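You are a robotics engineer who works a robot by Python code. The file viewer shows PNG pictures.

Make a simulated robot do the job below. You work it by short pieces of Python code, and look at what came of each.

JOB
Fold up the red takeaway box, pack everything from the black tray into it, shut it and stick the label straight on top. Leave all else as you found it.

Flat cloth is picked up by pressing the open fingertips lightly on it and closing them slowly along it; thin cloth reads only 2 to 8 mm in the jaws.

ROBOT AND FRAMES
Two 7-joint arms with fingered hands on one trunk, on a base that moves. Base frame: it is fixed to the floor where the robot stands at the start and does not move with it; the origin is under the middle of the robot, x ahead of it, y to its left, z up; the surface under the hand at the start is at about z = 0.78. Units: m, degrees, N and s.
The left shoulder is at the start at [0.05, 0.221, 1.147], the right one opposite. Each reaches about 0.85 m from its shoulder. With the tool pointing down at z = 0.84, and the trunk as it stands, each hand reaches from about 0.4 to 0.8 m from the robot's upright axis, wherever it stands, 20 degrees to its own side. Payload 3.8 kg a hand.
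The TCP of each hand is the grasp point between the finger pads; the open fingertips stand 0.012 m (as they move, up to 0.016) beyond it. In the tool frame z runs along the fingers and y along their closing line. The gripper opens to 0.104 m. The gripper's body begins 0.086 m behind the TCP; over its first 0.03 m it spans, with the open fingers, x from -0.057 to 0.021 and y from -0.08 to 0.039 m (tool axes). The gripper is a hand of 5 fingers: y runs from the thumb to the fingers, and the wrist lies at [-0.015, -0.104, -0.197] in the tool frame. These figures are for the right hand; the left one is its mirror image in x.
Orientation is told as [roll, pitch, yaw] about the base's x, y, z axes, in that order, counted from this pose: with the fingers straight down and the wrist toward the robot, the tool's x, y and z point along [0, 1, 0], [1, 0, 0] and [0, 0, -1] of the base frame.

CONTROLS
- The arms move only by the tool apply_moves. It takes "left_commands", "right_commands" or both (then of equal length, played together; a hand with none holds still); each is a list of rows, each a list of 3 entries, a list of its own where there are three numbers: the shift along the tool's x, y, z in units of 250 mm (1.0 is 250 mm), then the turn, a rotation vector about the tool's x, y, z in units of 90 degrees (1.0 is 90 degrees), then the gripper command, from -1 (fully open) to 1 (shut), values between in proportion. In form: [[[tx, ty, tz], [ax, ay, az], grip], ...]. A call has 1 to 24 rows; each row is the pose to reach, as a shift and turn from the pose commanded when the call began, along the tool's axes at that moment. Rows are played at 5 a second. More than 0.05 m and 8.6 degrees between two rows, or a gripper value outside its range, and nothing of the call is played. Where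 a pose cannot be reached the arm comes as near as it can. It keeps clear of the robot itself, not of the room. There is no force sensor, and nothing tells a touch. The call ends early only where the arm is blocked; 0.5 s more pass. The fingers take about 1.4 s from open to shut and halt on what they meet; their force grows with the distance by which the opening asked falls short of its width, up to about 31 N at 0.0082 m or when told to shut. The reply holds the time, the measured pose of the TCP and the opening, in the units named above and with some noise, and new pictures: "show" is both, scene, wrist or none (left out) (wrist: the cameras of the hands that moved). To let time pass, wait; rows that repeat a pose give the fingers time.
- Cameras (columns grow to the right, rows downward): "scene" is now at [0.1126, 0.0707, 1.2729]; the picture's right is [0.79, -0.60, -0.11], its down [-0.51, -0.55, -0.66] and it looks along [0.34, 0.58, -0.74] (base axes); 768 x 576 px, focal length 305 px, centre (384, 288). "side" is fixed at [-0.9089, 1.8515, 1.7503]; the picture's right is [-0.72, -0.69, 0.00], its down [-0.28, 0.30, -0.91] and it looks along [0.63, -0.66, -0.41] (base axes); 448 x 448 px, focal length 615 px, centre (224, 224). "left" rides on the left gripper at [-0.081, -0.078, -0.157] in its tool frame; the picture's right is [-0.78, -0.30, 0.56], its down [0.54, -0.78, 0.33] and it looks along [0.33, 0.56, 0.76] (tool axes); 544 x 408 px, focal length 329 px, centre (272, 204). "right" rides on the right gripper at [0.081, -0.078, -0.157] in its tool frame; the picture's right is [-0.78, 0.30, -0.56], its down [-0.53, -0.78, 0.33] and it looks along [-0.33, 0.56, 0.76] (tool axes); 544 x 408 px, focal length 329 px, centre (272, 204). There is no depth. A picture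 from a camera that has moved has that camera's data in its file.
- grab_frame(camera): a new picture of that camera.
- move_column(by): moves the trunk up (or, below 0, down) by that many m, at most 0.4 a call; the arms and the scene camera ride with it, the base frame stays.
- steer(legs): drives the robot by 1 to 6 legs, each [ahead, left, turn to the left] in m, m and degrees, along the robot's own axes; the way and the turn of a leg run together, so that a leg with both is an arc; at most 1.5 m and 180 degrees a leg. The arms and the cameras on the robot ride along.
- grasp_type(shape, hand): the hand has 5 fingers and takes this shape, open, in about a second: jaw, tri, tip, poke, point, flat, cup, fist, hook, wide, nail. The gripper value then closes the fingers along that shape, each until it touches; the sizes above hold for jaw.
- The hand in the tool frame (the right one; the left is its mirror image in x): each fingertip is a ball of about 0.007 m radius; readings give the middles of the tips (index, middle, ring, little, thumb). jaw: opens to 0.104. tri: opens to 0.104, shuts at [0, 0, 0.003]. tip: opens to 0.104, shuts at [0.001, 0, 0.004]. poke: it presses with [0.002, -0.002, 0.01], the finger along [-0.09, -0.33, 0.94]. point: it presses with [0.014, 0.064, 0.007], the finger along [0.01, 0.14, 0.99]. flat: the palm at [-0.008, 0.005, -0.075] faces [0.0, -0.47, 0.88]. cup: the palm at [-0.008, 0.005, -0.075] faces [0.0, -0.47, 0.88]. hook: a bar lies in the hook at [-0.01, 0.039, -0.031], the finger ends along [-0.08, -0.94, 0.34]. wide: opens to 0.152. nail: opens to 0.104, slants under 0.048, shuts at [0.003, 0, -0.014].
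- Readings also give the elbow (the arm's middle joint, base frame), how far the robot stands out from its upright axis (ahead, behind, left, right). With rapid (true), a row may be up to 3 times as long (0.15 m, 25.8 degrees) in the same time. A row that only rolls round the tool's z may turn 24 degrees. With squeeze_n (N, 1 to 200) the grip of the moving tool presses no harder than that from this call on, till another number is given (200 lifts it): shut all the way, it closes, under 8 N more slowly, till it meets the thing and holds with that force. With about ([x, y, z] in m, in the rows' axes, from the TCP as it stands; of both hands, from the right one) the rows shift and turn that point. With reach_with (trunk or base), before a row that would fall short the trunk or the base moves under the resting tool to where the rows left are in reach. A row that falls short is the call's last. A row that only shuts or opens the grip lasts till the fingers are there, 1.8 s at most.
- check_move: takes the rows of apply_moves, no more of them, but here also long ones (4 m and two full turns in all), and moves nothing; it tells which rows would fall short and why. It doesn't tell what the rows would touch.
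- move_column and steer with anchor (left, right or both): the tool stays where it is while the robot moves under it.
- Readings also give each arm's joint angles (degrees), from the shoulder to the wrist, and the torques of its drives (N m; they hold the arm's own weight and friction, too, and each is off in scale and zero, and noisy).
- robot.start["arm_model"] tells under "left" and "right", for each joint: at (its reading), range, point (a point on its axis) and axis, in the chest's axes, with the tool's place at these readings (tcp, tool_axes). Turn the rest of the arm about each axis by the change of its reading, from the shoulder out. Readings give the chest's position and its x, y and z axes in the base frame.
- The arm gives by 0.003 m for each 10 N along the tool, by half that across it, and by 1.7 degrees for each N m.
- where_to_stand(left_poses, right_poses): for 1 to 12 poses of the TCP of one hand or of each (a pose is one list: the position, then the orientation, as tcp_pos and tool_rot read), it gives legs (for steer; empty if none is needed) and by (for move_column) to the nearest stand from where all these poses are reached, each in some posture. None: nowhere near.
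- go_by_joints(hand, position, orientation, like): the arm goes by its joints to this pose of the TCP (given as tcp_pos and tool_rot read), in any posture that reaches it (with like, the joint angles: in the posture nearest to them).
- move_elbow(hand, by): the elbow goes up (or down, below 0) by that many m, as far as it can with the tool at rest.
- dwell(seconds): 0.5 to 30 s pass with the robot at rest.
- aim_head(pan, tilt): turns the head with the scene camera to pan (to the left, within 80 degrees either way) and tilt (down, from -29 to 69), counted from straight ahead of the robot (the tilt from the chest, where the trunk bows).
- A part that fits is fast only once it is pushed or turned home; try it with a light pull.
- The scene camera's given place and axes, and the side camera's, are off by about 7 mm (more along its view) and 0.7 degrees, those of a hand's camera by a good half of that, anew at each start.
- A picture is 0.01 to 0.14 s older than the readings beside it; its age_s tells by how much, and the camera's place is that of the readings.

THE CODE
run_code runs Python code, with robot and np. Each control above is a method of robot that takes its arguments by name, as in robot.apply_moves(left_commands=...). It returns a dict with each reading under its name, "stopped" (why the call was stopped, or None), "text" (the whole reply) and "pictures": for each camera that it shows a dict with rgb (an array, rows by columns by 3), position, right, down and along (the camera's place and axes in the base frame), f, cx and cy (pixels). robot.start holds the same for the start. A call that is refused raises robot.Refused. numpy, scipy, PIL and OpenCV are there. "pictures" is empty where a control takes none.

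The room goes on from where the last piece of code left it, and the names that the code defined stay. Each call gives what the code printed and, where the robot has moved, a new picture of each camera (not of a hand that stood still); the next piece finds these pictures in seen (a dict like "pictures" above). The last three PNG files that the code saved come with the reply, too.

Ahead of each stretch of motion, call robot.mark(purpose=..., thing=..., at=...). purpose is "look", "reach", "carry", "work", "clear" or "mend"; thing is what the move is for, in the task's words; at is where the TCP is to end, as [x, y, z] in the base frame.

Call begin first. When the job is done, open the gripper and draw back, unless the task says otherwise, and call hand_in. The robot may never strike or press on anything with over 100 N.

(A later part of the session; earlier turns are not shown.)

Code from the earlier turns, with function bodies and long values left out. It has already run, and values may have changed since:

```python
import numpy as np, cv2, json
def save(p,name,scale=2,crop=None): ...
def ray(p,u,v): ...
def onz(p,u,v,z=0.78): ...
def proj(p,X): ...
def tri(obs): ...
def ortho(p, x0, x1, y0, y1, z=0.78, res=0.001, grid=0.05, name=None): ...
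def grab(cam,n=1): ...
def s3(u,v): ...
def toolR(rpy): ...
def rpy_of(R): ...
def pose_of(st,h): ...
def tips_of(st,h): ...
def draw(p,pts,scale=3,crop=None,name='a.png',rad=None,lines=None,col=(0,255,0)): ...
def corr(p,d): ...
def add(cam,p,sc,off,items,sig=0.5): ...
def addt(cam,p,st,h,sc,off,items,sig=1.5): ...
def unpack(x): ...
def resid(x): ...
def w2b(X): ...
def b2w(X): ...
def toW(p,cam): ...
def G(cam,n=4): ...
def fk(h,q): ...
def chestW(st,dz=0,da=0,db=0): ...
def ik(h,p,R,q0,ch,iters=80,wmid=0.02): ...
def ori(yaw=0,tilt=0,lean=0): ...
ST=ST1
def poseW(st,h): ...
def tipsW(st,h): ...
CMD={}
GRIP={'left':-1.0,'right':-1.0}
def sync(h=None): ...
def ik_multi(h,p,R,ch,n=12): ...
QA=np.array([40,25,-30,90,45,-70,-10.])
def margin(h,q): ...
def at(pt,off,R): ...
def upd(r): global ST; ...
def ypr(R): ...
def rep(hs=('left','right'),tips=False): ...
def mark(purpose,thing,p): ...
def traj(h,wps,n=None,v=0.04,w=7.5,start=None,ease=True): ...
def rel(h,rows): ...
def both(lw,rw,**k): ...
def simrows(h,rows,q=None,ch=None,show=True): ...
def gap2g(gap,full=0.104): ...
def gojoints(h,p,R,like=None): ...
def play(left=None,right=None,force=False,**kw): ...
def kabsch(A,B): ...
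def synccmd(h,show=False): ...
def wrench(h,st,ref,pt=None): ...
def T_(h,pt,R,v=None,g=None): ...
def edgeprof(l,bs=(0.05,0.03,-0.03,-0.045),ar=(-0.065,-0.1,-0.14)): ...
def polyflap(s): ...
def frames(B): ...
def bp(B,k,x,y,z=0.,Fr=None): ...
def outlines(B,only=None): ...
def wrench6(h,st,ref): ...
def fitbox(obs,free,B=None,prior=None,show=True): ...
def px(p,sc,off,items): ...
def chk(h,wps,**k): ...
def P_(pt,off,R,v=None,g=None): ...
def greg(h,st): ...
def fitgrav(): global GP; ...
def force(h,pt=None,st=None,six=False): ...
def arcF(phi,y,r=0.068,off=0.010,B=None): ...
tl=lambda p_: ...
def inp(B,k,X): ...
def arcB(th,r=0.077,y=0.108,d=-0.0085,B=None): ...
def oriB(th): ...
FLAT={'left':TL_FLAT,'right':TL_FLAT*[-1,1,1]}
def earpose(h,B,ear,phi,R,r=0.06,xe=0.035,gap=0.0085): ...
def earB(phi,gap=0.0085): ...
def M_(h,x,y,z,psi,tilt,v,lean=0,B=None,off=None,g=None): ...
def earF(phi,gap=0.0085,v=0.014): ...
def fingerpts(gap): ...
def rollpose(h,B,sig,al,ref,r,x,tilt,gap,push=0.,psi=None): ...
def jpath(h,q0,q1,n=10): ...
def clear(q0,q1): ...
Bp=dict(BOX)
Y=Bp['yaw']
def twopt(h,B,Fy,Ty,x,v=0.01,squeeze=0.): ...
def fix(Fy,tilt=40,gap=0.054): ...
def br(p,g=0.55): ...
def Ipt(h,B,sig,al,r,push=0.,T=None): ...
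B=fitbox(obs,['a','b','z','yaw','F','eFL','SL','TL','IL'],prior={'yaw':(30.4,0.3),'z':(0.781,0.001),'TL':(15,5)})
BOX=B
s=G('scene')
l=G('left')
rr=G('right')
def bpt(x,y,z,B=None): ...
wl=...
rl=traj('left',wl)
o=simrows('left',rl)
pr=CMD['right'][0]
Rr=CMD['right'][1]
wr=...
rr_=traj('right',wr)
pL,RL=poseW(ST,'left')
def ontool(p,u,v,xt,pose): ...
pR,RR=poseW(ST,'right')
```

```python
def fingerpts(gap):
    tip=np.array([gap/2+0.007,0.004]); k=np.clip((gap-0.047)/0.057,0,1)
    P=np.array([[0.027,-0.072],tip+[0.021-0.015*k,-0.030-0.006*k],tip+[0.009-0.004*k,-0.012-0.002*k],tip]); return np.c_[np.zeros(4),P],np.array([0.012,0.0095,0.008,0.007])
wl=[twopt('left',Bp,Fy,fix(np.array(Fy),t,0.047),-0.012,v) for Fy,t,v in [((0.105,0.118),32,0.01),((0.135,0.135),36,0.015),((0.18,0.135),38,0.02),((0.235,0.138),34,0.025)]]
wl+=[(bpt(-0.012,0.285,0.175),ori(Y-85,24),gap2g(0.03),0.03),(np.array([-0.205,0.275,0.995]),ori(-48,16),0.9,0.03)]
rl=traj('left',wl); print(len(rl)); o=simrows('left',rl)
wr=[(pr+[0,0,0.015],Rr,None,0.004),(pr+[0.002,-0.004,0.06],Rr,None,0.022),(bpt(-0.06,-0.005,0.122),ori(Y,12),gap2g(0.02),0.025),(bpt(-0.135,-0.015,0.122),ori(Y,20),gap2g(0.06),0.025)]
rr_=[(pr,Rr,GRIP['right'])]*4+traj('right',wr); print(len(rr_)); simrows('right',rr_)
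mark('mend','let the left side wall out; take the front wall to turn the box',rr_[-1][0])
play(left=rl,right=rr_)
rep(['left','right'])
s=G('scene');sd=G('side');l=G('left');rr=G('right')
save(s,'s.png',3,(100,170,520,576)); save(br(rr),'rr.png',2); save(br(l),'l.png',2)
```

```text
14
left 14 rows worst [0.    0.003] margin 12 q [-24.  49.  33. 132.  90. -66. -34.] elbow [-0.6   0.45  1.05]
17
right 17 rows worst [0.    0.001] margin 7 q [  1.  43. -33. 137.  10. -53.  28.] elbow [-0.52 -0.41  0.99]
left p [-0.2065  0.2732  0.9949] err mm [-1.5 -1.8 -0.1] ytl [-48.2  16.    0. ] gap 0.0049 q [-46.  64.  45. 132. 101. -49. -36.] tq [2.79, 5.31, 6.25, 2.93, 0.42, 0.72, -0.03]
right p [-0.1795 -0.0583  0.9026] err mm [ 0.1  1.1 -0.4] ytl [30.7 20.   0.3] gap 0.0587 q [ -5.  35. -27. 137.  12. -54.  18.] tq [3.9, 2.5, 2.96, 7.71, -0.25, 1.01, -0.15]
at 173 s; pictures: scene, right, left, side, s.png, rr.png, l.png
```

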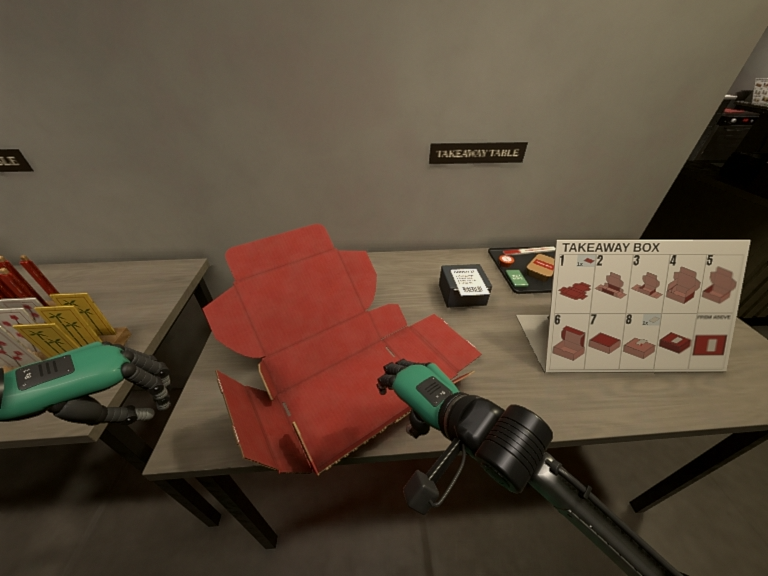

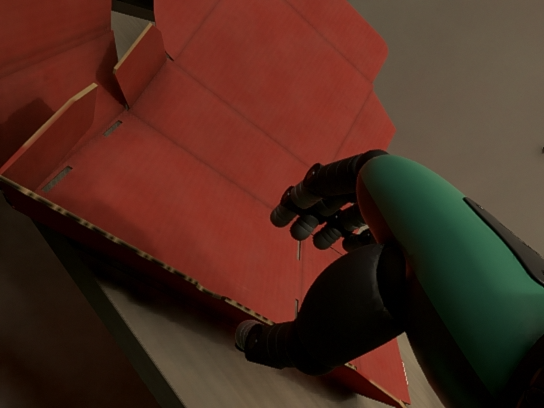

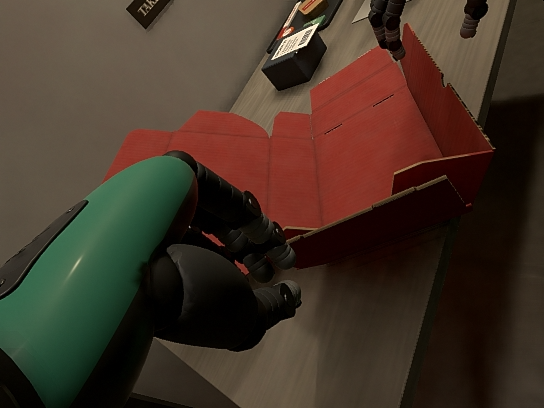

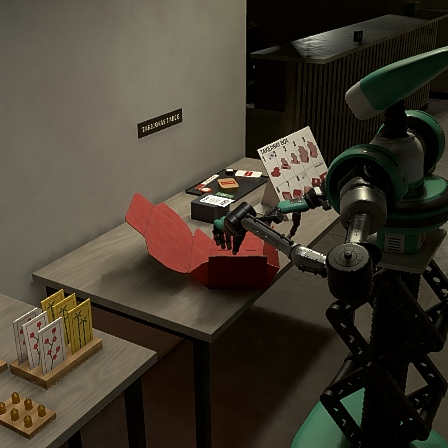

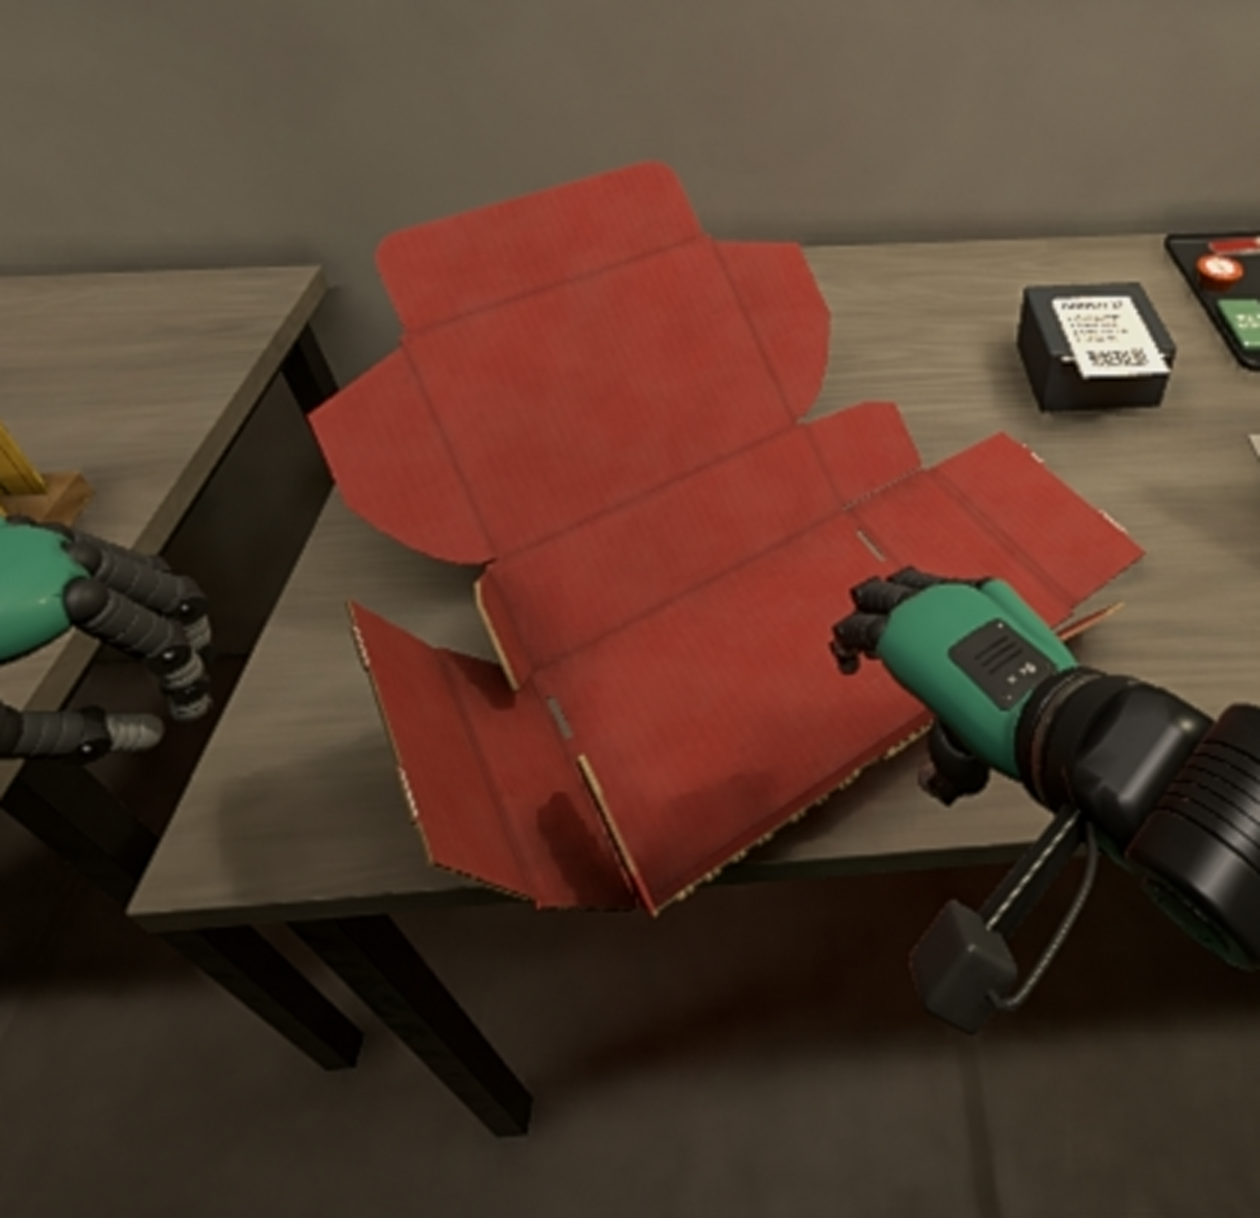

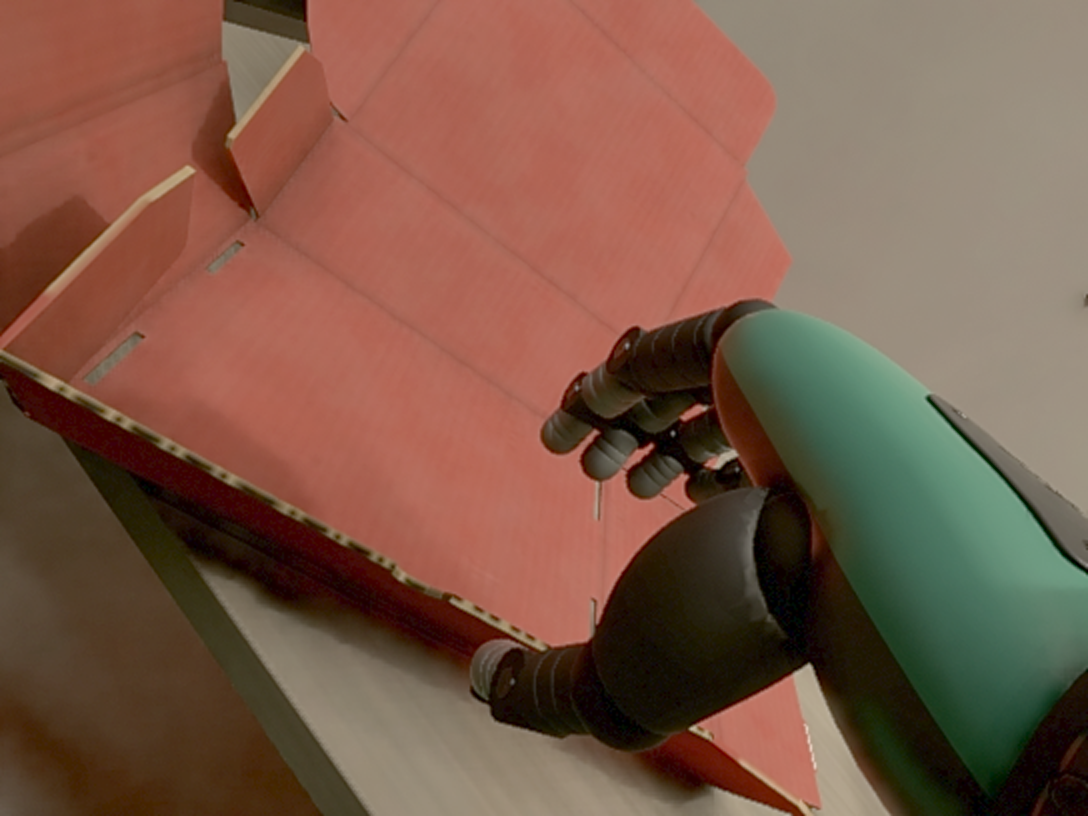

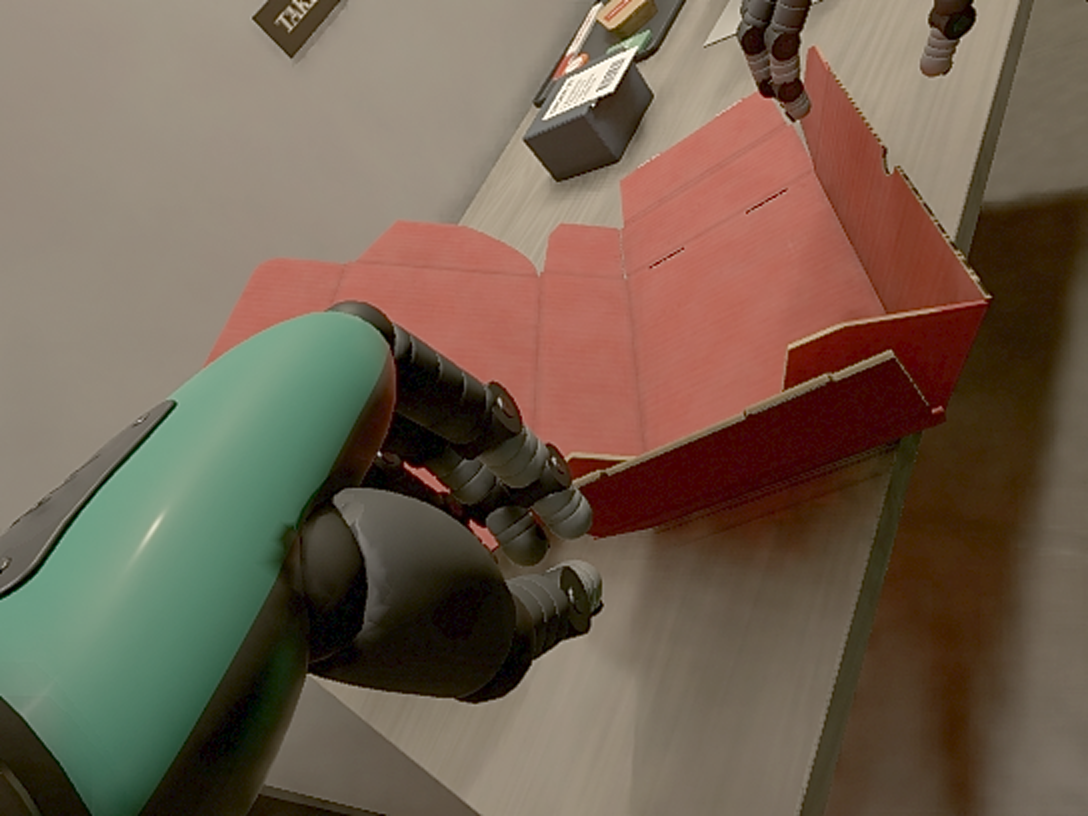

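```python
obs=px(s,3,(100,170),[('IL',.0853,.0807,349,602),('IL',-.0853,.0807,432,862),('IR',.0853,-.0807,1003,432),('IR',-.0853,-.0807,1146,552),('F',-.082,.135,654,915),('eFL',-.0637,.087,582,757),('fL',.1465,.073,308,414),('fR',.1465,-.073,799,243),('eBL',.0656,.087,478,592),('base',.049,.1314,559,718),('base',.049,-.1314,871,546),('eFR',-.0637,-.087,1123,604),('SL',-.092,.083,538,906)])
obs+=px(rr,2,(0,0),[('eFL',-.0637,.087,192,169),('base',.049,.1314,226,257),('base',-.049,.1314,114,359),('eBL',.0656,.087,303,47),('F',-.082,.0105,394,566),('F',-.082,-.0105,450,598),('fR',.1465,-.073,790,260)])
obs+=px(l,2,(0,0),[('IL',-.0853,.0807,893,352),('SL',-.092,.083,942,408),('F',-.082,.135,990,297),('eFL',-.0637,.087,788,347),('base',.049,-.1314,667,258),('base',-.049,-.1314,767,200),('eFR',-.0637,-.087,811,47),('IR',.0853,-.0807,621,181)])
BOX.update(SL=50,TL=10,IL=10,eFL=90,eBL=80,B=44)
B=fitbox(obs,['a','b','z','yaw','F','eFL','eBL','B','SL','TL','IL','eFR'],prior={'TL':(8,5)}); BOX=B
print(inp(B,'F',tipsW(ST,'right')).round(4))
```

```text
{'a': -0.0732, 'b': 0.0209, 'z': 0.7831, 'yaw': 30.321, 'F': 63.0939, 'eFL': 90.5175, 'eBL': 80.4784, 'B': 42.1504, 'SL': 57.6186, 'TL': 7.659, 'IL': 4.4362, 'eFR': -5.5524} res 2.3 [-1.1 -0.2 -0.9  1.1  0.5 -0.1  0.7  0.4  0.3 -0.2  0.6 -0.3  0.6  0.2 -0.3  0.4  0.6  2.3  0.4 -0.3  0.2  0.1  1.2  0.4  0.4  1.  -0.6  0.4 -0.6 -0.8 -1.4 -0.6  1.8
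 -2.2  0.9  1.8  0.1  0.5  0.8  0.5 -1.  -0.9 -0.4  0.2 -1.6 -0.2 -1.   0.2  0.2  1.4  0.8  1.6 -0.5  1.9  0.2  0.7 -0.1]
[[-0.1166 -0.0083  0.0554]
 [-0.1164 -0.025   0.0549]
 [-0.1197 -0.0413  0.0558]
 [-0.1315 -0.0558  0.06  ]
 [-0.1258 -0.0137 -0.0189]]
at 173 s; pictures: none, as the robot has not moved
```

```python
QR=QA['right']
def earBh(h,B,phi,gap=0.0085,xe=None,v=0.014,psis=(-88,-82,-74,-58)):
    sy=1 if h=='left' else -1; B2=dict(B); B2['B']=np.interp(phi,[0,10,35,60,90,150],[B['B'],B['B']+6,57,55,50,45])
    R=ori(B['yaw']+sy*np.interp(phi,[30,70,105,155],psis),0)
    return (earpose(h,B2,'eB'+h[0].upper(),phi,R,gap=gap,xe=xe or np.interp(phi,[10,40,70,110,150],[0.062,0.048,0.034,0.026,0.022]),r=np.interp(phi,[0,70],[0.056,0.062])),R,None,v)
def earpinch(B,Bang,phi,lean,xe=0.048,r=0.06,tilt=0):
    B2=dict(B);B2.update(B=Bang,eBR=phi); R=ori(B['yaw']+180-phi,tilt,lean); return (bp(B2,'eBR',xe,-r)-R@[0,0,0.003],R)
for yw,c,da in [(5,(-0.078,0.085),0),(0,(-0.085,0.07),0),(0,(-0.085,0.07),0.05)]:
    B2=dict(BOX);B2.update(yaw=yw,a=c[0],b=c[1],z=0.7815,roll=0,pitch=0); ch=chestW(ST,0,da); print('---',yw,c,da)
    L=[('right','sweep0',earBh('right',B2,0,0.022,0.062)),('right','sweep156',earBh('right',B2,156)),('right','pinch42',earpinch(B2,42,88,0)),('right','pinch90',earpinch(B2,90,100,-15)),('right','pinch90+',earpinch(B2,90,100,15)),
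       ('left','floor',(bp(B2,'base',0,0.04,0.005),ori(yw-35,8))),('left','S57',twopt('left',B2,(0.235,0.135),fix(np.array([0.235,0.135]),36,0.05),-0.01)),('left','I90',twopt('left',B2,(0.07,0.097),(0.148,0.07),-0.01)),('left','end',twopt('left',B2,(0.122,0.025),(0.148,0.025),-0.01))]
    for h,n,w in L:
        q,e,pts=ik(h,w[0],w[1],QA[h],ch,iters=120); print(h,n,w[0].round(3),'wrist',pts[5].round(2),q.round(0),np.round(e,3),'elb',pts[3].round(2))
```

```text
Traceback (most recent call last):
  File "code97", line 1, in <module>
    QR=QA['right']
       ~~^^^^^^^^^
IndexError: only integers, slices (`:`), ellipsis (`...`), numpy.newaxis (`None`) and integer or boolean arrays are valid indices
at 173 s; pictures: none, as the robot has not moved
```

```python
print(QA)
QS={'left':np.array([0,40,-15,110,80,-50,-40.]),'right':np.array([15,35,-30,105,50,-55,-20.])}
def earBh(h,B,phi,gap=0.0085,xe=None,v=0.014,psis=(-88,-82,-74,-58)):
    sy=1 if h=='left' else -1; B2=dict(B); B2['B']=np.interp(phi,[0,10,35,60,90,150],[B['B'],B['B']+6,57,55,50,45])
    R=ori(B['yaw']+sy*np.interp(phi,[30,70,105,155],psis),0)
    return (earpose(h,B2,'eB'+h[0].upper(),phi,R,gap=gap,xe=xe or np.interp(phi,[10,40,70,110,150],[0.062,0.048,0.034,0.026,0.022]),r=np.interp(phi,[0,70],[0.056,0.062])),R,None,v)
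def earpinch(B,Bang,phi,lean,xe=0.048,r=0.06,tilt=0):
    B2=dict(B);B2.update(B=Bang,eBR=phi); R=ori(B['yaw']+180-phi,tilt,lean); return (bp(B2,'eBR',xe,-r)-R@[0,0,0.003],R)
for yw,c,da in [(5,(-0.078,0.085),0),(0,(-0.085,0.07),0),(0,(-0.085,0.07),0.05)]:
    B2=dict(BOX);B2.update(yaw=yw,a=c[0],b=c[1],z=0.7815,roll=0,pitch=0); ch=chestW(ST,0,da); print('---',yw,c,da)
    L=[('right','sweep0',earBh('right',B2,0,0.022,0.062)),('right','sweep156',earBh('right',B2,156)),('right','pinch42',earpinch(B2,42,88,0)),('right','pinch90',earpinch(B2,90,100,-15)),('right','pinch90+',earpinch(B2,90,100,15)),
       ('left','floor',(bp(B2,'base',0,0.04,0.005),ori(yw-35,8))),('left','S57',twopt('left',B2,(0.235,0.135),fix(np.array([0.235,0.135]),36,0.05),-0.01)),('left','I90',twopt('left',B2,(0.07,0.097),(0.148,0.07),-0.01)),('left','end',twopt('left',B2,(0.122,0.025),(0.148,0.025),-0.01))]
    for h,n,w in L:
        q,e,pts=ik(h,w[0],w[1],QS[h],ch,iters=120); print(h,n,w[0].round(3),'wrist',pts[5].round(2),q.round(0),np.round(e,3),'elb',pts[3].round(2))
```

```text
[ 40.  25. -30.  90.  45. -70. -10.]
--- 5 (-0.078, 0.085) 0
right sweep0 [ 0.099 -0.197  0.772] wrist [ 0.04 -0.28  0.99] [  66.   12.  -41.   16.   77.  -76. -104.] [0.07  4.682] elb [-0.27 -0.26  1.1 ]
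right sweep156 [-0.045 -0.078  0.801] wrist [-0.08 -0.18  1.  ] [ 36.  25. -39.  81.  59. -63. -38.] [0.    0.001] elb [-0.37 -0.33  1.  ]
right pinch42 [ 0.021 -0.044  0.861] wrist [ 0.05 -0.15  1.06] [ 66.   6. -44.  34.  77. -81. -83.] [0.    0.005] elb [-0.27 -0.23  1.1 ]
right pinch90 [-0.035 -0.036  0.832] wrist [-0.08 -0.14  1.03] [ 40.  24. -44.  84.  61. -62. -57.] [0.    0.001] elb [-0.35 -0.32  1.01]
right pinch90+ [-0.034 -0.036  0.832] wrist [ 0.02 -0.15  1.02] [ 57.   9. -43.  44.  78. -83. -63.] [0.    0.003] elb [-0.29 -0.24  1.06]
left floor [-0.081  0.125  0.786] wrist [-0.19  0.2   0.97] [ 10.  26. -24. 103.  29. -51.  -4.] [0. 0.] elb [-0.49  0.34  0.96]
left S57 [-0.111  0.346  0.901] wrist [-0.11  0.55  1.  ] [  32.   44.  -10.   54.  115. -101.  -99.] [0.    0.007] elb [-0.42  0.42  1.05]
left I90 [-0.098  0.193  0.868] wrist [-0.1   0.36  1.02] [ 27.  40. -21.  83.  98. -79. -77.] [0.    0.002] elb [-0.42  0.4   1.02]
left end [-0.1    0.218  0.81 ] wrist [-0.09  0.32  1.01] [ 31.  41. -31.  83.  82. -77. -71.] [0.    0.002] elb [-0.41  0.4   1.03]
--- 0 (-0.085, 0.07) 0
right sweep0 [ 0.067 -0.226  0.772] wrist [ 0.03 -0.32  0.98] [  64.   15.  -39.   17.   78.  -76. -102.] [0.043 2.696] elb [-0.27 -0.27  1.1 ]
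right sweep156 [-0.066 -0.095  0.801] wrist [-0.11 -0.19  1.  ] [ 30.  30. -36.  90.  56. -62. -30.] [0. 0.] elb [-0.4  -0.35  0.99]
right pinch42 [ 0.003 -0.067  0.861] wrist [ 0.02 -0.17  1.06] [ 58.  15. -43.  53.  77. -80. -73.] [0.    0.002] elb [-0.29 -0.27  1.07]
right pinch90 [-0.053 -0.054  0.832] wrist [-0.11 -0.15  1.03] [ 36.  28. -43.  92.  57. -61. -50.] [0. 0.] elb [-0.38 -0.34  1.  ]
right pinch90+ [-0.051 -0.055  0.832] wrist [-0.   -0.17  1.02] [ 50.  17. -42.  59.  78. -81. -54.] [0.    0.002] elb [-0.31 -0.28  1.04]
left floor [-0.085  0.11   0.786] wrist [-0.18  0.2   0.97] [ 12.  27. -27. 102.  33. -51.  -8.] [0. 0.] elb [-0.48  0.34  0.96]
left S57 [-0.095  0.333  0.901] wrist [-0.08  0.53  1.  ] [  42.   41.  -16.   44.  112. -106. -102.] [0.    0.009] elb [-0.38  0.41  1.06]
left I90 [-0.095  0.18   0.868] wrist [-0.08  0.34  1.02] [ 31.  37. -24.  80.  98. -82. -80.] [0.    0.002] elb [-0.41  0.39  1.02]
left end [-0.095  0.205  0.81 ] wrist [-0.08  0.31  1.01] [ 34.  38. -34.  80.  82. -79. -75.] [0.    0.002] elb [-0.4   0.39  1.03]
--- 0 (-0.085, 0.07) 0.05
right sweep0 [ 0.067 -0.226  0.772] wrist [ 0.07 -0.33  0.97] [  63.   16.  -36.   16.   78.  -78. -104.] [0.003 0.373] elb [-0.23 -0.28  1.09]
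right sweep156 [-0.066 -0.095  0.801] wrist [-0.11 -0.19  1.  ] [ 22.  34. -35. 102.  53. -62. -25.] [0. 0.] elb [-0.39 -0.37  0.99]
right pinch42 [ 0.003 -0.067  0.861] wrist [ 0.02 -0.17  1.06] [ 49.  23. -43.  73.  76. -80. -64.] [0.    0.002] elb [-0.27 -0.31  1.04]
right pinch90 [-0.053 -0.054  0.832] wrist [-0.11 -0.15  1.03] [ 29.  33. -42. 104.  54. -61. -44.] [0. 0.] elb [-0.36 -0.36  1.  ]
right pinch90+ [-0.051 -0.055  0.832] wrist [-0.   -0.17  1.02] [ 42.  24. -42.  77.  77. -80. -47.] [0.    0.002] elb [-0.3  -0.32  1.02]
left floor [-0.085  0.11   0.786] wrist [-0.18  0.2   0.97] [  2.  29. -24. 112.  29. -51.  -6.] [0. 0.] elb [-0.47  0.35  0.96]
left S57 [-0.095  0.333  0.901] wrist [-0.08  0.53  1.  ] [  25.   46.   -8.   63.  118. -102.  -98.] [0.    0.007] elb [-0.39  0.43  1.04]
left I90 [-0.095  0.18   0.868] wrist [-0.08  0.34  1.02] [ 20.  43. -20.  93. 100. -79. -77.] [0.    0.002] elb [-0.4   0.41  1.02]
left end [-0.095  0.205  0.81 ] wrist [-0.08  0.31  1.01] [ 24.  44. -30.  93.  83. -77. -71.] [0.    0.002] elb [-0.39  0.42  1.02]
at 173 s; pictures: none, as the robot has not moved
```

```python
for yw,c,da in [(-4,(-0.118,0.06),0),(-8,(-0.112,0.05),0)]:
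    B2=dict(BOX);B2.update(yaw=yw,a=c[0],b=c[1],z=0.7815,roll=0,pitch=0); ch=chestW(ST,0,da); print('---',yw,c,da)
    ps=(-76,-76,-72,-58)
    L=[('right','F',(bp(B2,'base',-0.092,-0.015,0.058),ori(yw,0))),('right','sweep0',earBh('right',B2,0,0.020,0.058,psis=ps)),('right','sweep40',earBh('right',B2,40,psis=ps)),('right','sweep156',earBh('right',B2,156)),('right','pinch42',earpinch(B2,42,88,0)),('right','pinch90',earpinch(B2,90,100,-15)),
       ('left','floor',(bp(B2,'base',0,0.04,0.005),ori(yw-30,8))),('left','S57',twopt('left',B2,(0.235,0.135),fix(np.array([0.235,0.135]),30,0.05),-0.01)),('left','I90',twopt('left',B2,(0.07,0.097),(0.148,0.07),-0.01)),('left','end',twopt('left',B2,(0.122,0.025),(0.148,0.025),-0.01))]
    for h,n,w in L:
        q,e,pts=ik(h,w[0],w[1],QS[h],ch,iters=120); print(h,n,w[0].round(3),'wrist',pts[5].round(2),q.round(0),np.round(e,3),'elb',pts[3].round(2))
    w=earBh('right',B2,0,0.020,0.058,psis=ps); print(inp(B2,'eBR',FLAT['right']@w[1].T+w[0]).round(3),inp(B2,'base',FLAT['right']@w[1].T+w[0]).round(3))
```

```text
--- -4 (-0.118, 0.06) 0
right F [-0.211  0.051  0.84 ] wrist [-0.32  0.04  1.04] [  2.  -2. -48. 114. -31. -89.  45.] [0.    0.004] elb [-0.53 -0.19  0.93]
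right sweep0 [ 0.015 -0.241  0.74 ] wrist [-0.   -0.34  0.94] [ 54.  21. -34.  28.  79. -68. -90.] [0.    0.007] elb [-0.31 -0.31  1.06]
right sweep40 [-0.073 -0.24   0.813] wrist [-0.09 -0.34  1.01] [ 30.  43. -29.  82.  81. -70. -63.] [0.    0.001] elb [-0.41 -0.41  1.03]
right sweep156 [-0.111 -0.106  0.801] wrist [-0.16 -0.2   1.  ] [ 20.  35. -33. 102.  51. -61. -22.] [0. 0.] elb [-0.44 -0.37  0.99]
right pinch42 [-0.04  -0.083  0.861] wrist [-0.03 -0.19  1.06] [ 48.  25. -41.  73.  76. -79. -62.] [0.    0.001] elb [-0.33 -0.32  1.04]
right pinch90 [-0.095 -0.066  0.832] wrist [-0.16 -0.16  1.03] [ 28.  34. -41. 104.  52. -61. -41.] [0. 0.] elb [-0.41 -0.36  1.  ]
left floor [-0.115  0.1    0.786] wrist [-0.22  0.19  0.97] [  6.  26. -26. 108.  28. -52.  -5.] [0. 0.] elb [-0.51  0.34  0.95]
left S57 [-0.11   0.325  0.904] wrist [-0.08  0.51  1.02] [  38.   43.  -17.   56.  111. -105.  -99.] [0.    0.008] elb [-0.4   0.42  1.06]
left I90 [-0.12   0.17   0.868] wrist [-0.09  0.33  1.02] [ 29.  39. -25.  84.  99. -83. -80.] [0.    0.002] elb [-0.42  0.4   1.02]
left end [-0.119  0.195  0.81 ] wrist [-0.1   0.3   1.01] [ 32.  40. -34.  85.  83. -80. -75.] [0.    0.002] elb [-0.41  0.4   1.02]
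[[ 0.043 -0.061 -0.06 ]
 [ 0.058 -0.058 -0.082]
 [ 0.076 -0.07  -0.091]
 [ 0.097 -0.096 -0.091]
 [ 0.03  -0.092 -0.018]] [[ 0.165 -0.194 -0.016]
 [ 0.19  -0.191 -0.022]
 [ 0.21  -0.203 -0.018]
 [ 0.226 -0.23  -0.004]
 [ 0.128 -0.226  0.006]]
--- -8 (-0.112, 0.05) 0
right F [-0.205  0.048  0.839] wrist [-0.31  0.05  1.04] [  2.  -4. -47. 113. -33. -90.  48.] [0.    0.004] elb [-0.52 -0.18  0.93]
right sweep0 [ 0.    -0.259  0.74 ] wrist [-0.03 -0.36  0.94] [ 46.  27. -32.  42.  79. -66. -82.] [0.    0.002] elb [-0.34 -0.34  1.04]
right sweep40 [-0.088 -0.253  0.813] wrist [-0.11 -0.36  1.01] [ 25.  47. -26.  87.  81. -68. -59.] [0.    0.001] elb [-0.43 -0.42  1.03]
right sweep156 [-0.116 -0.116  0.801] wrist [-0.17 -0.21  1.  ] [ 17.  36. -32. 105.  48. -60. -18.] [0. 0.] elb [-0.45 -0.38  0.99]
right pinch42 [-0.044 -0.098  0.861] wrist [-0.04 -0.2   1.06] [ 45.  28. -40.  77.  75. -77. -58.] [0.    0.001] elb [-0.34 -0.34  1.04]
right pinch90 [-0.097 -0.078  0.832] wrist [-0.16 -0.17  1.03] [ 26.  35. -39. 106.  49. -60. -36.] [0. 0.] elb [-0.42 -0.37  1.  ]
left floor [-0.106  0.09   0.786] wrist [-0.2   0.18  0.97] [  9.  27. -28. 105.  32. -52.  -9.] [0. 0.] elb [-0.49  0.34  0.96]
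left S57 [-0.085  0.313  0.904] wrist [-0.04  0.5   1.02] [  49.   38.  -23.   42.  106. -109. -104.] [0.    0.011] elb [-0.35  0.39  1.07]
left I90 [-0.107  0.16   0.868] wrist [-0.07  0.32  1.02] [ 34.  35. -28.  78.  98. -87. -83.] [0.    0.003] elb [-0.39  0.38  1.02]
left end [-0.103  0.185  0.81 ] wrist [-0.07  0.29  1.01] [ 36.  36. -37.  79.  82. -83. -79.] [0.    0.002] elb [-0.39  0.38  1.03]
[[ 0.043 -0.061 -0.06 ]
 [ 0.058 -0.058 -0.082]
 [ 0.076 -0.07  -0.091]
 [ 0.097 -0.096 -0.091]
 [ 0.03  -0.092 -0.018]] [[ 0.165 -0.194 -0.016]
 [ 0.19  -0.191 -0.022]
 [ 0.21  -0.203 -0.018]
 [ 0.226 -0.23  -0.004]
 [ 0.128 -0.226  0.006]]
at 173 s; pictures: none, as the robot has not moved
```

```python
Bp=dict(BOX); Bp.update(roll=0,pitch=0,z=0.782); Y=Bp['yaw']
def Fpose(B,F_,y,tilt,r=0.056,dz=0.):
    B2=dict(B);B2['F']=F_; R=ori(B['yaw'],tilt); return bp(B2,'F',-r,y)+[0,0,dz]-R@[0,0,0.0035],R
p1,R1=Fpose(Bp,63,-0.06,25)
rr_=traj('right',[(p1-R1@[0,0,0.04],R1,gap2g(0.045),0.03),(p1,R1,gap2g(0.025),0.02)])+[(p1,R1,1.0)]
mark('reach','front wall of the box',p1)
play(right=rr_,squeeze_n=25)
rep(['right'],True); print(force('right'))
rr=G('right'); save(br(rr),'rr.png',2)
```

```text
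right p [-0.1468 -0.0889  0.8346] err mm [-1.3  2.  -0.5] ytl [30.3 24.9  0.1] gap 0.0 q [ -8.  37. -25. 123.  13. -32.  15.] tq [3.83, 4.66, 3.16, 7.54, -0.05, 1.01, -0.12]
   tips tool [[0.0065, 0.0046, 0.0039], [-0.0113, 0.0058, 0.0034], [-0.0284, 0.0048, -0.0002], [-0.0433, 0.0037, -0.0119], [0.0001, -0.0076, 0.0027]] 
   tips W [[-0.1451, -0.0804, 0.833], [-0.1354, -0.0953, 0.8339], [-0.1288, -0.1113, 0.8368], [-0.1264, -0.1271, 0.8469], [-0.1519, -0.0917, 0.829]]
[-0.6 -1.4  1.2]
at 175 s; pictures: scene, right, side, rr.png
```

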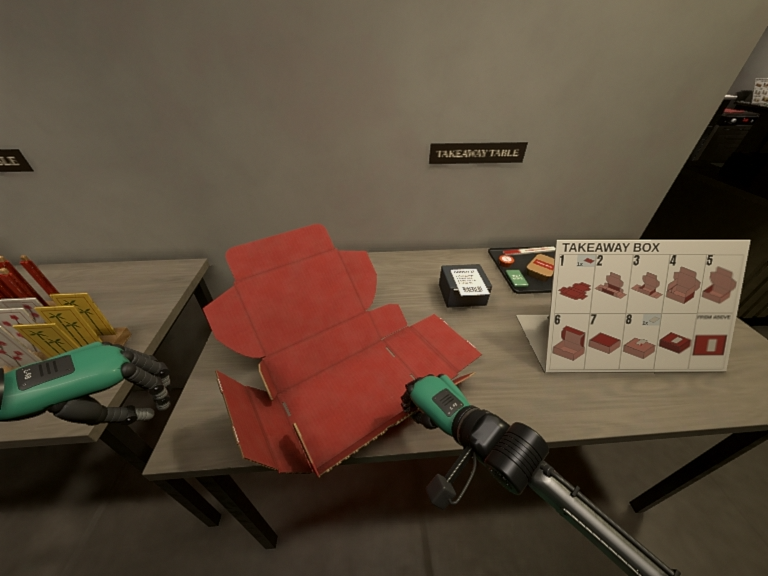

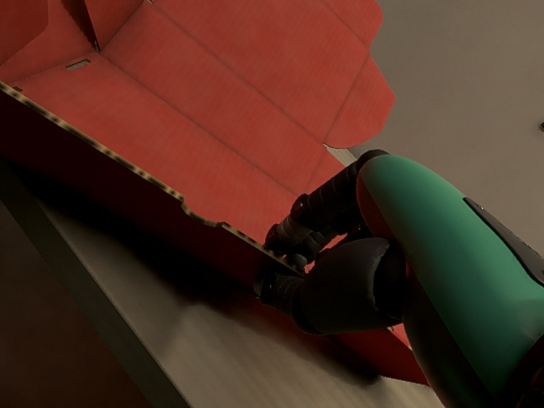

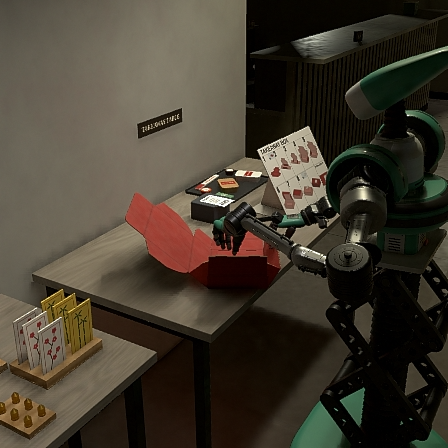

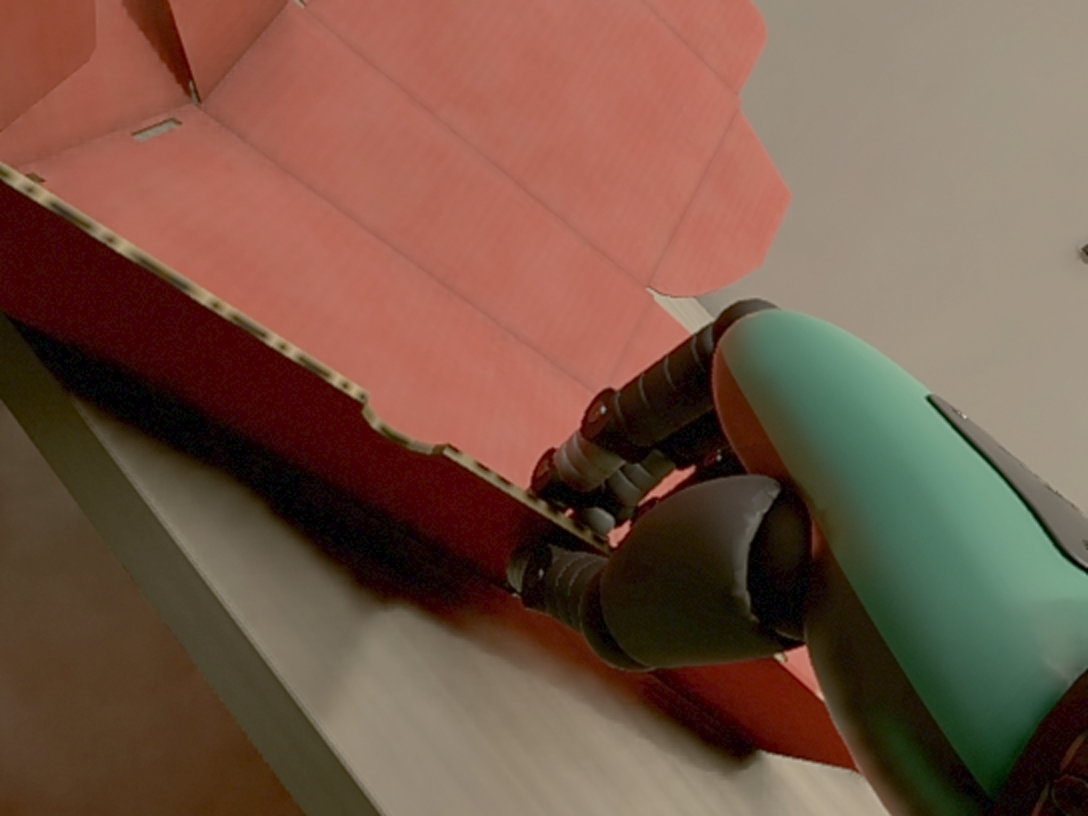

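```python
def Bat(t):
    B2=dict(Bp); B2.update(yaw=Bp['yaw']*(1-t)+(-2)*t,a=Bp['a']*(1-t)+(-0.118)*t,b=Bp['b']*(1-t)+0.08*t); return B2
wr=[Fpose(Bat(0.03),66,-0.06,22,dz=0.003)+(None,0.006)]+[Fpose(Bat(t),F_,-0.06,90-F_-2,dz=0.003)+(None,0.014) for t,F_ in[(0.35,70),(0.7,74),(1,76)]]
wr+=[Fpose(Bat(1),80,-0.06,8,dz=-0.003)+(None,0.004),Fpose(Bat(1),93,-0.06,-3,dz=-0.004)+(None,0.005)]
rr_=traj('right',wr,w=5); print(len(rr_)); simrows('right',rr_)
mark('carry','turn the box square by its front wall',rr_[-1][0])
play(right=rr_)
rep(['right'],True); print(force('right'))
s=G('scene');rr=G('right');l=G('left'); save(br(rr),'rr.png',2);save(s,'s.png',3,(100,170,520,576));save(br(l),'l.png',2)
```

```text
17
right 17 rows worst [0.    0.003] margin 16 q [  0.  -1. -43. 117. -26. -89.  39.] elbow [-0.53 -0.2   0.93]
right p [-0.2094  0.0229  0.842 ] err mm [-0.5 -0.2  4.6] ytl [-2.  -3.   0.1] gap 0.0 q [  6.   6. -48. 118. -20. -93.  46.] tq [2.7, -2.29, 0.68, 4.81, -0.14, -0.07, -0.27]
   tips tool [[0.0052, 0.0053, 0.0045], [-0.0113, 0.0046, 0.0031], [-0.026, 0.0028, 0.0002], [-0.0425, 0.0015, -0.0118], [0.0001, -0.0071, 0.0025]] 
   tips W [[-0.2042, 0.0279, 0.8372], [-0.2054, 0.0115, 0.8386], [-0.2076, -0.0032, 0.8416], [-0.2088, -0.0197, 0.8536], [-0.2166, 0.0233, 0.8399]]
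[-0.1  0.1  7.3]
at 179 s; pictures: scene, right, side, rr.png, s.png, l.png
```

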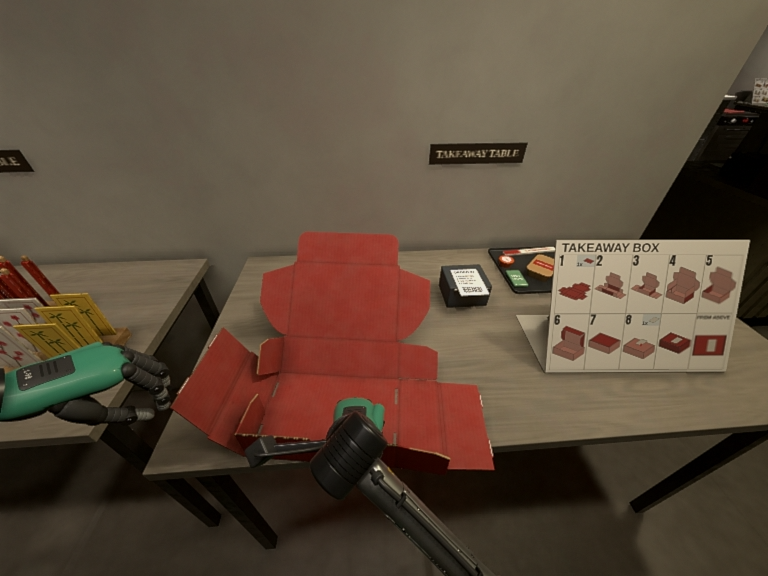

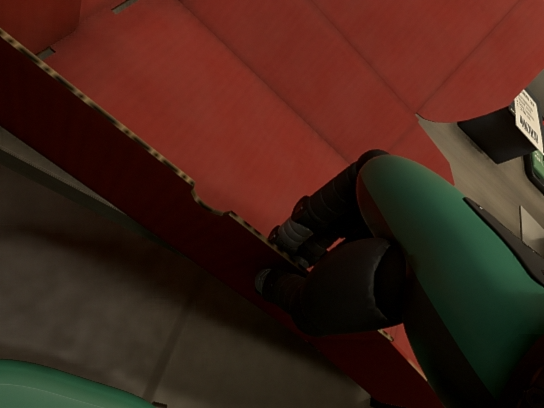

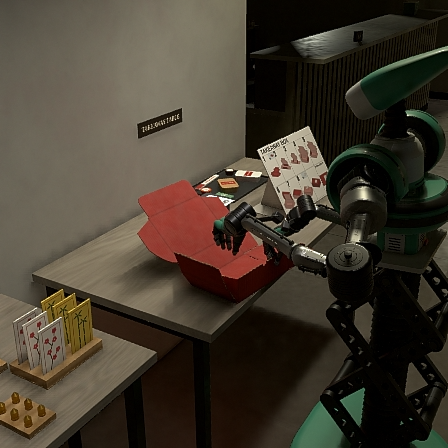

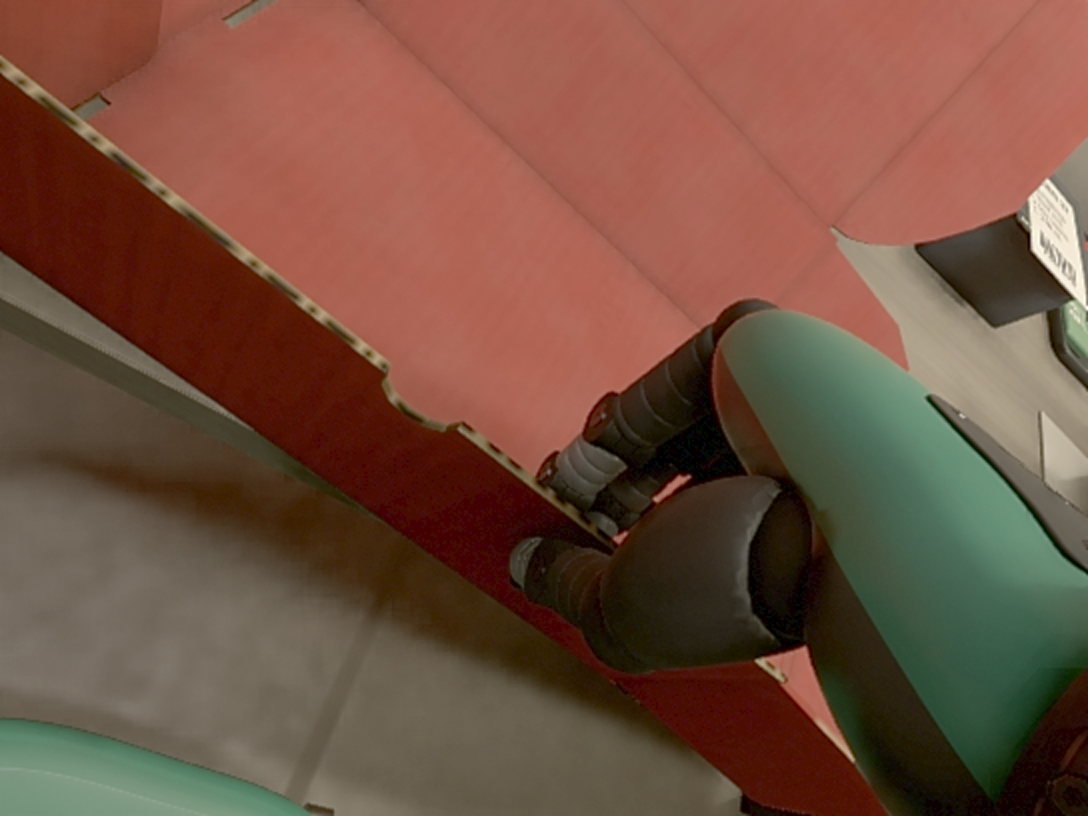

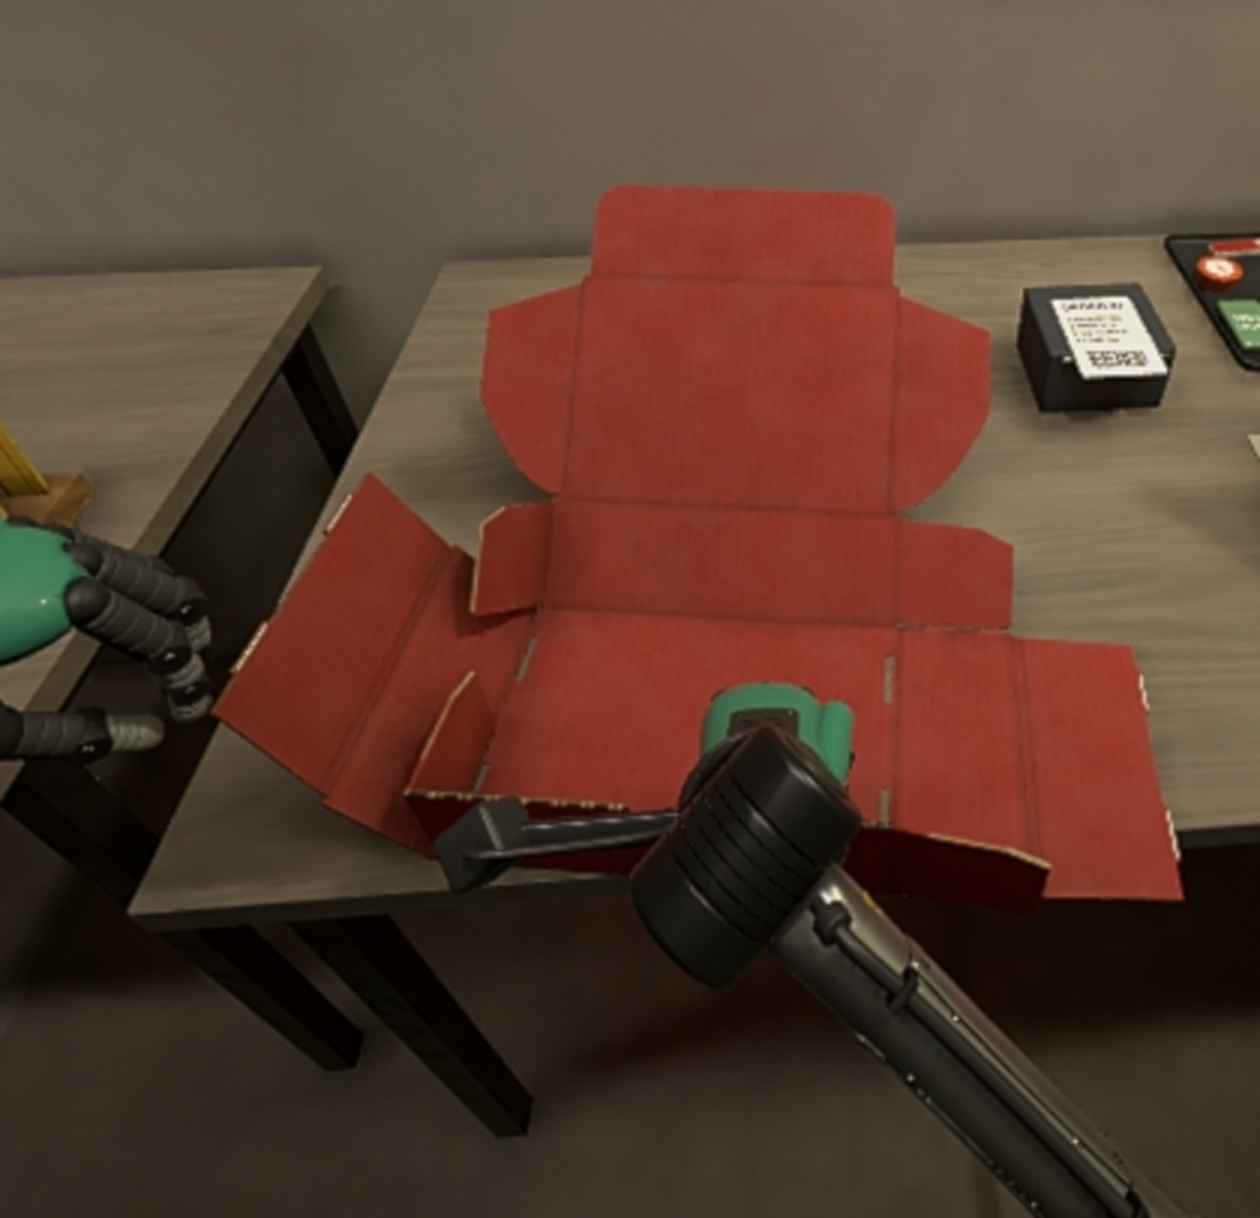

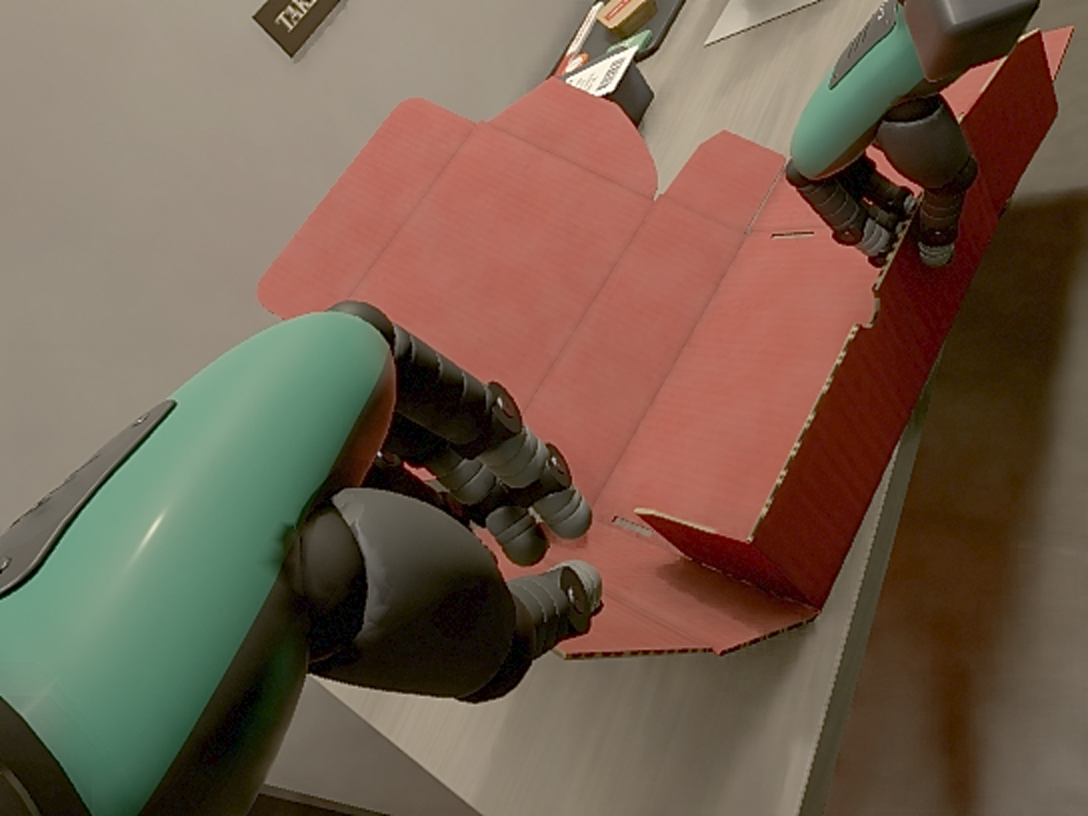

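```python
obs=px(s,3,(100,170),[('IL',.0853,.0807,370,473),('IL',-.0853,.0807,214,714),('IR',.0853,-.0807,1131,647),('IR',-.0853,-.0807,1183,899),('F',-.082,.135,407,792),('eFL',-.0637,.087,471,673),('fL',.1465,.073,490,312),('fR',.1465,-.073,989,331),('eBL',.0656,.087,482,524),('base',.049,.1314,526,659),('base',.049,-.1314,889,679),('eFR',-.0637,-.087,1049,866),('eBR',.0656,-.087,1013,547)])
obs+=px(rr,2,(0,0),[('F',-.082,.0105,386,370),('F',-.082,-.0105,458,427),('lid',.002,-.127,835,229)])
obs+=px(l,2,(0,0),[('SL',-.092,.083,721,653),('F',-.082,.135,752,541),('eFL',-.0637,.087,637,511),('base',.049,-.1314,793,235),('base',.049,.1314,632,526),('base',-.092,.138,818,613),('eBR',.0656,-.087,724,130),('IR',-.0853,-.0807,1075,27),('fR',.1465,-.073,554,77)])
BOX.update(a=-0.115,b=0.08,yaw=-4,F=85)
B=fitbox(obs,['a','b','z','yaw','pitch','F','eFL','eBL','B','SL','IL','eFR','SR']); BOX=B
print(inp(B,'F',tipsW(ST,'right')).round(4))
```

```text
{'a': -0.1144, 'b': 0.0685, 'z': 0.782, 'yaw': -8.0455, 'pitch': -0.1601, 'F': 92.525, 'eFL': 89.4123, 'eBL': 79.8822, 'B': 43.038, 'SL': 55.6698, 'IL': 6.2328, 'eFR': -4.418, 'SR': 1.436} res 1.6 
[[-0.056  -0.0525  0.0064]
 [-0.0576 -0.0689  0.0075]
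 [-0.0606 -0.0837  0.0072]
 [-0.0727 -0.1001  0.0078]
 [-0.0582 -0.0588 -0.0054]]
at 179 s; pictures: none, as the robot has not moved
```

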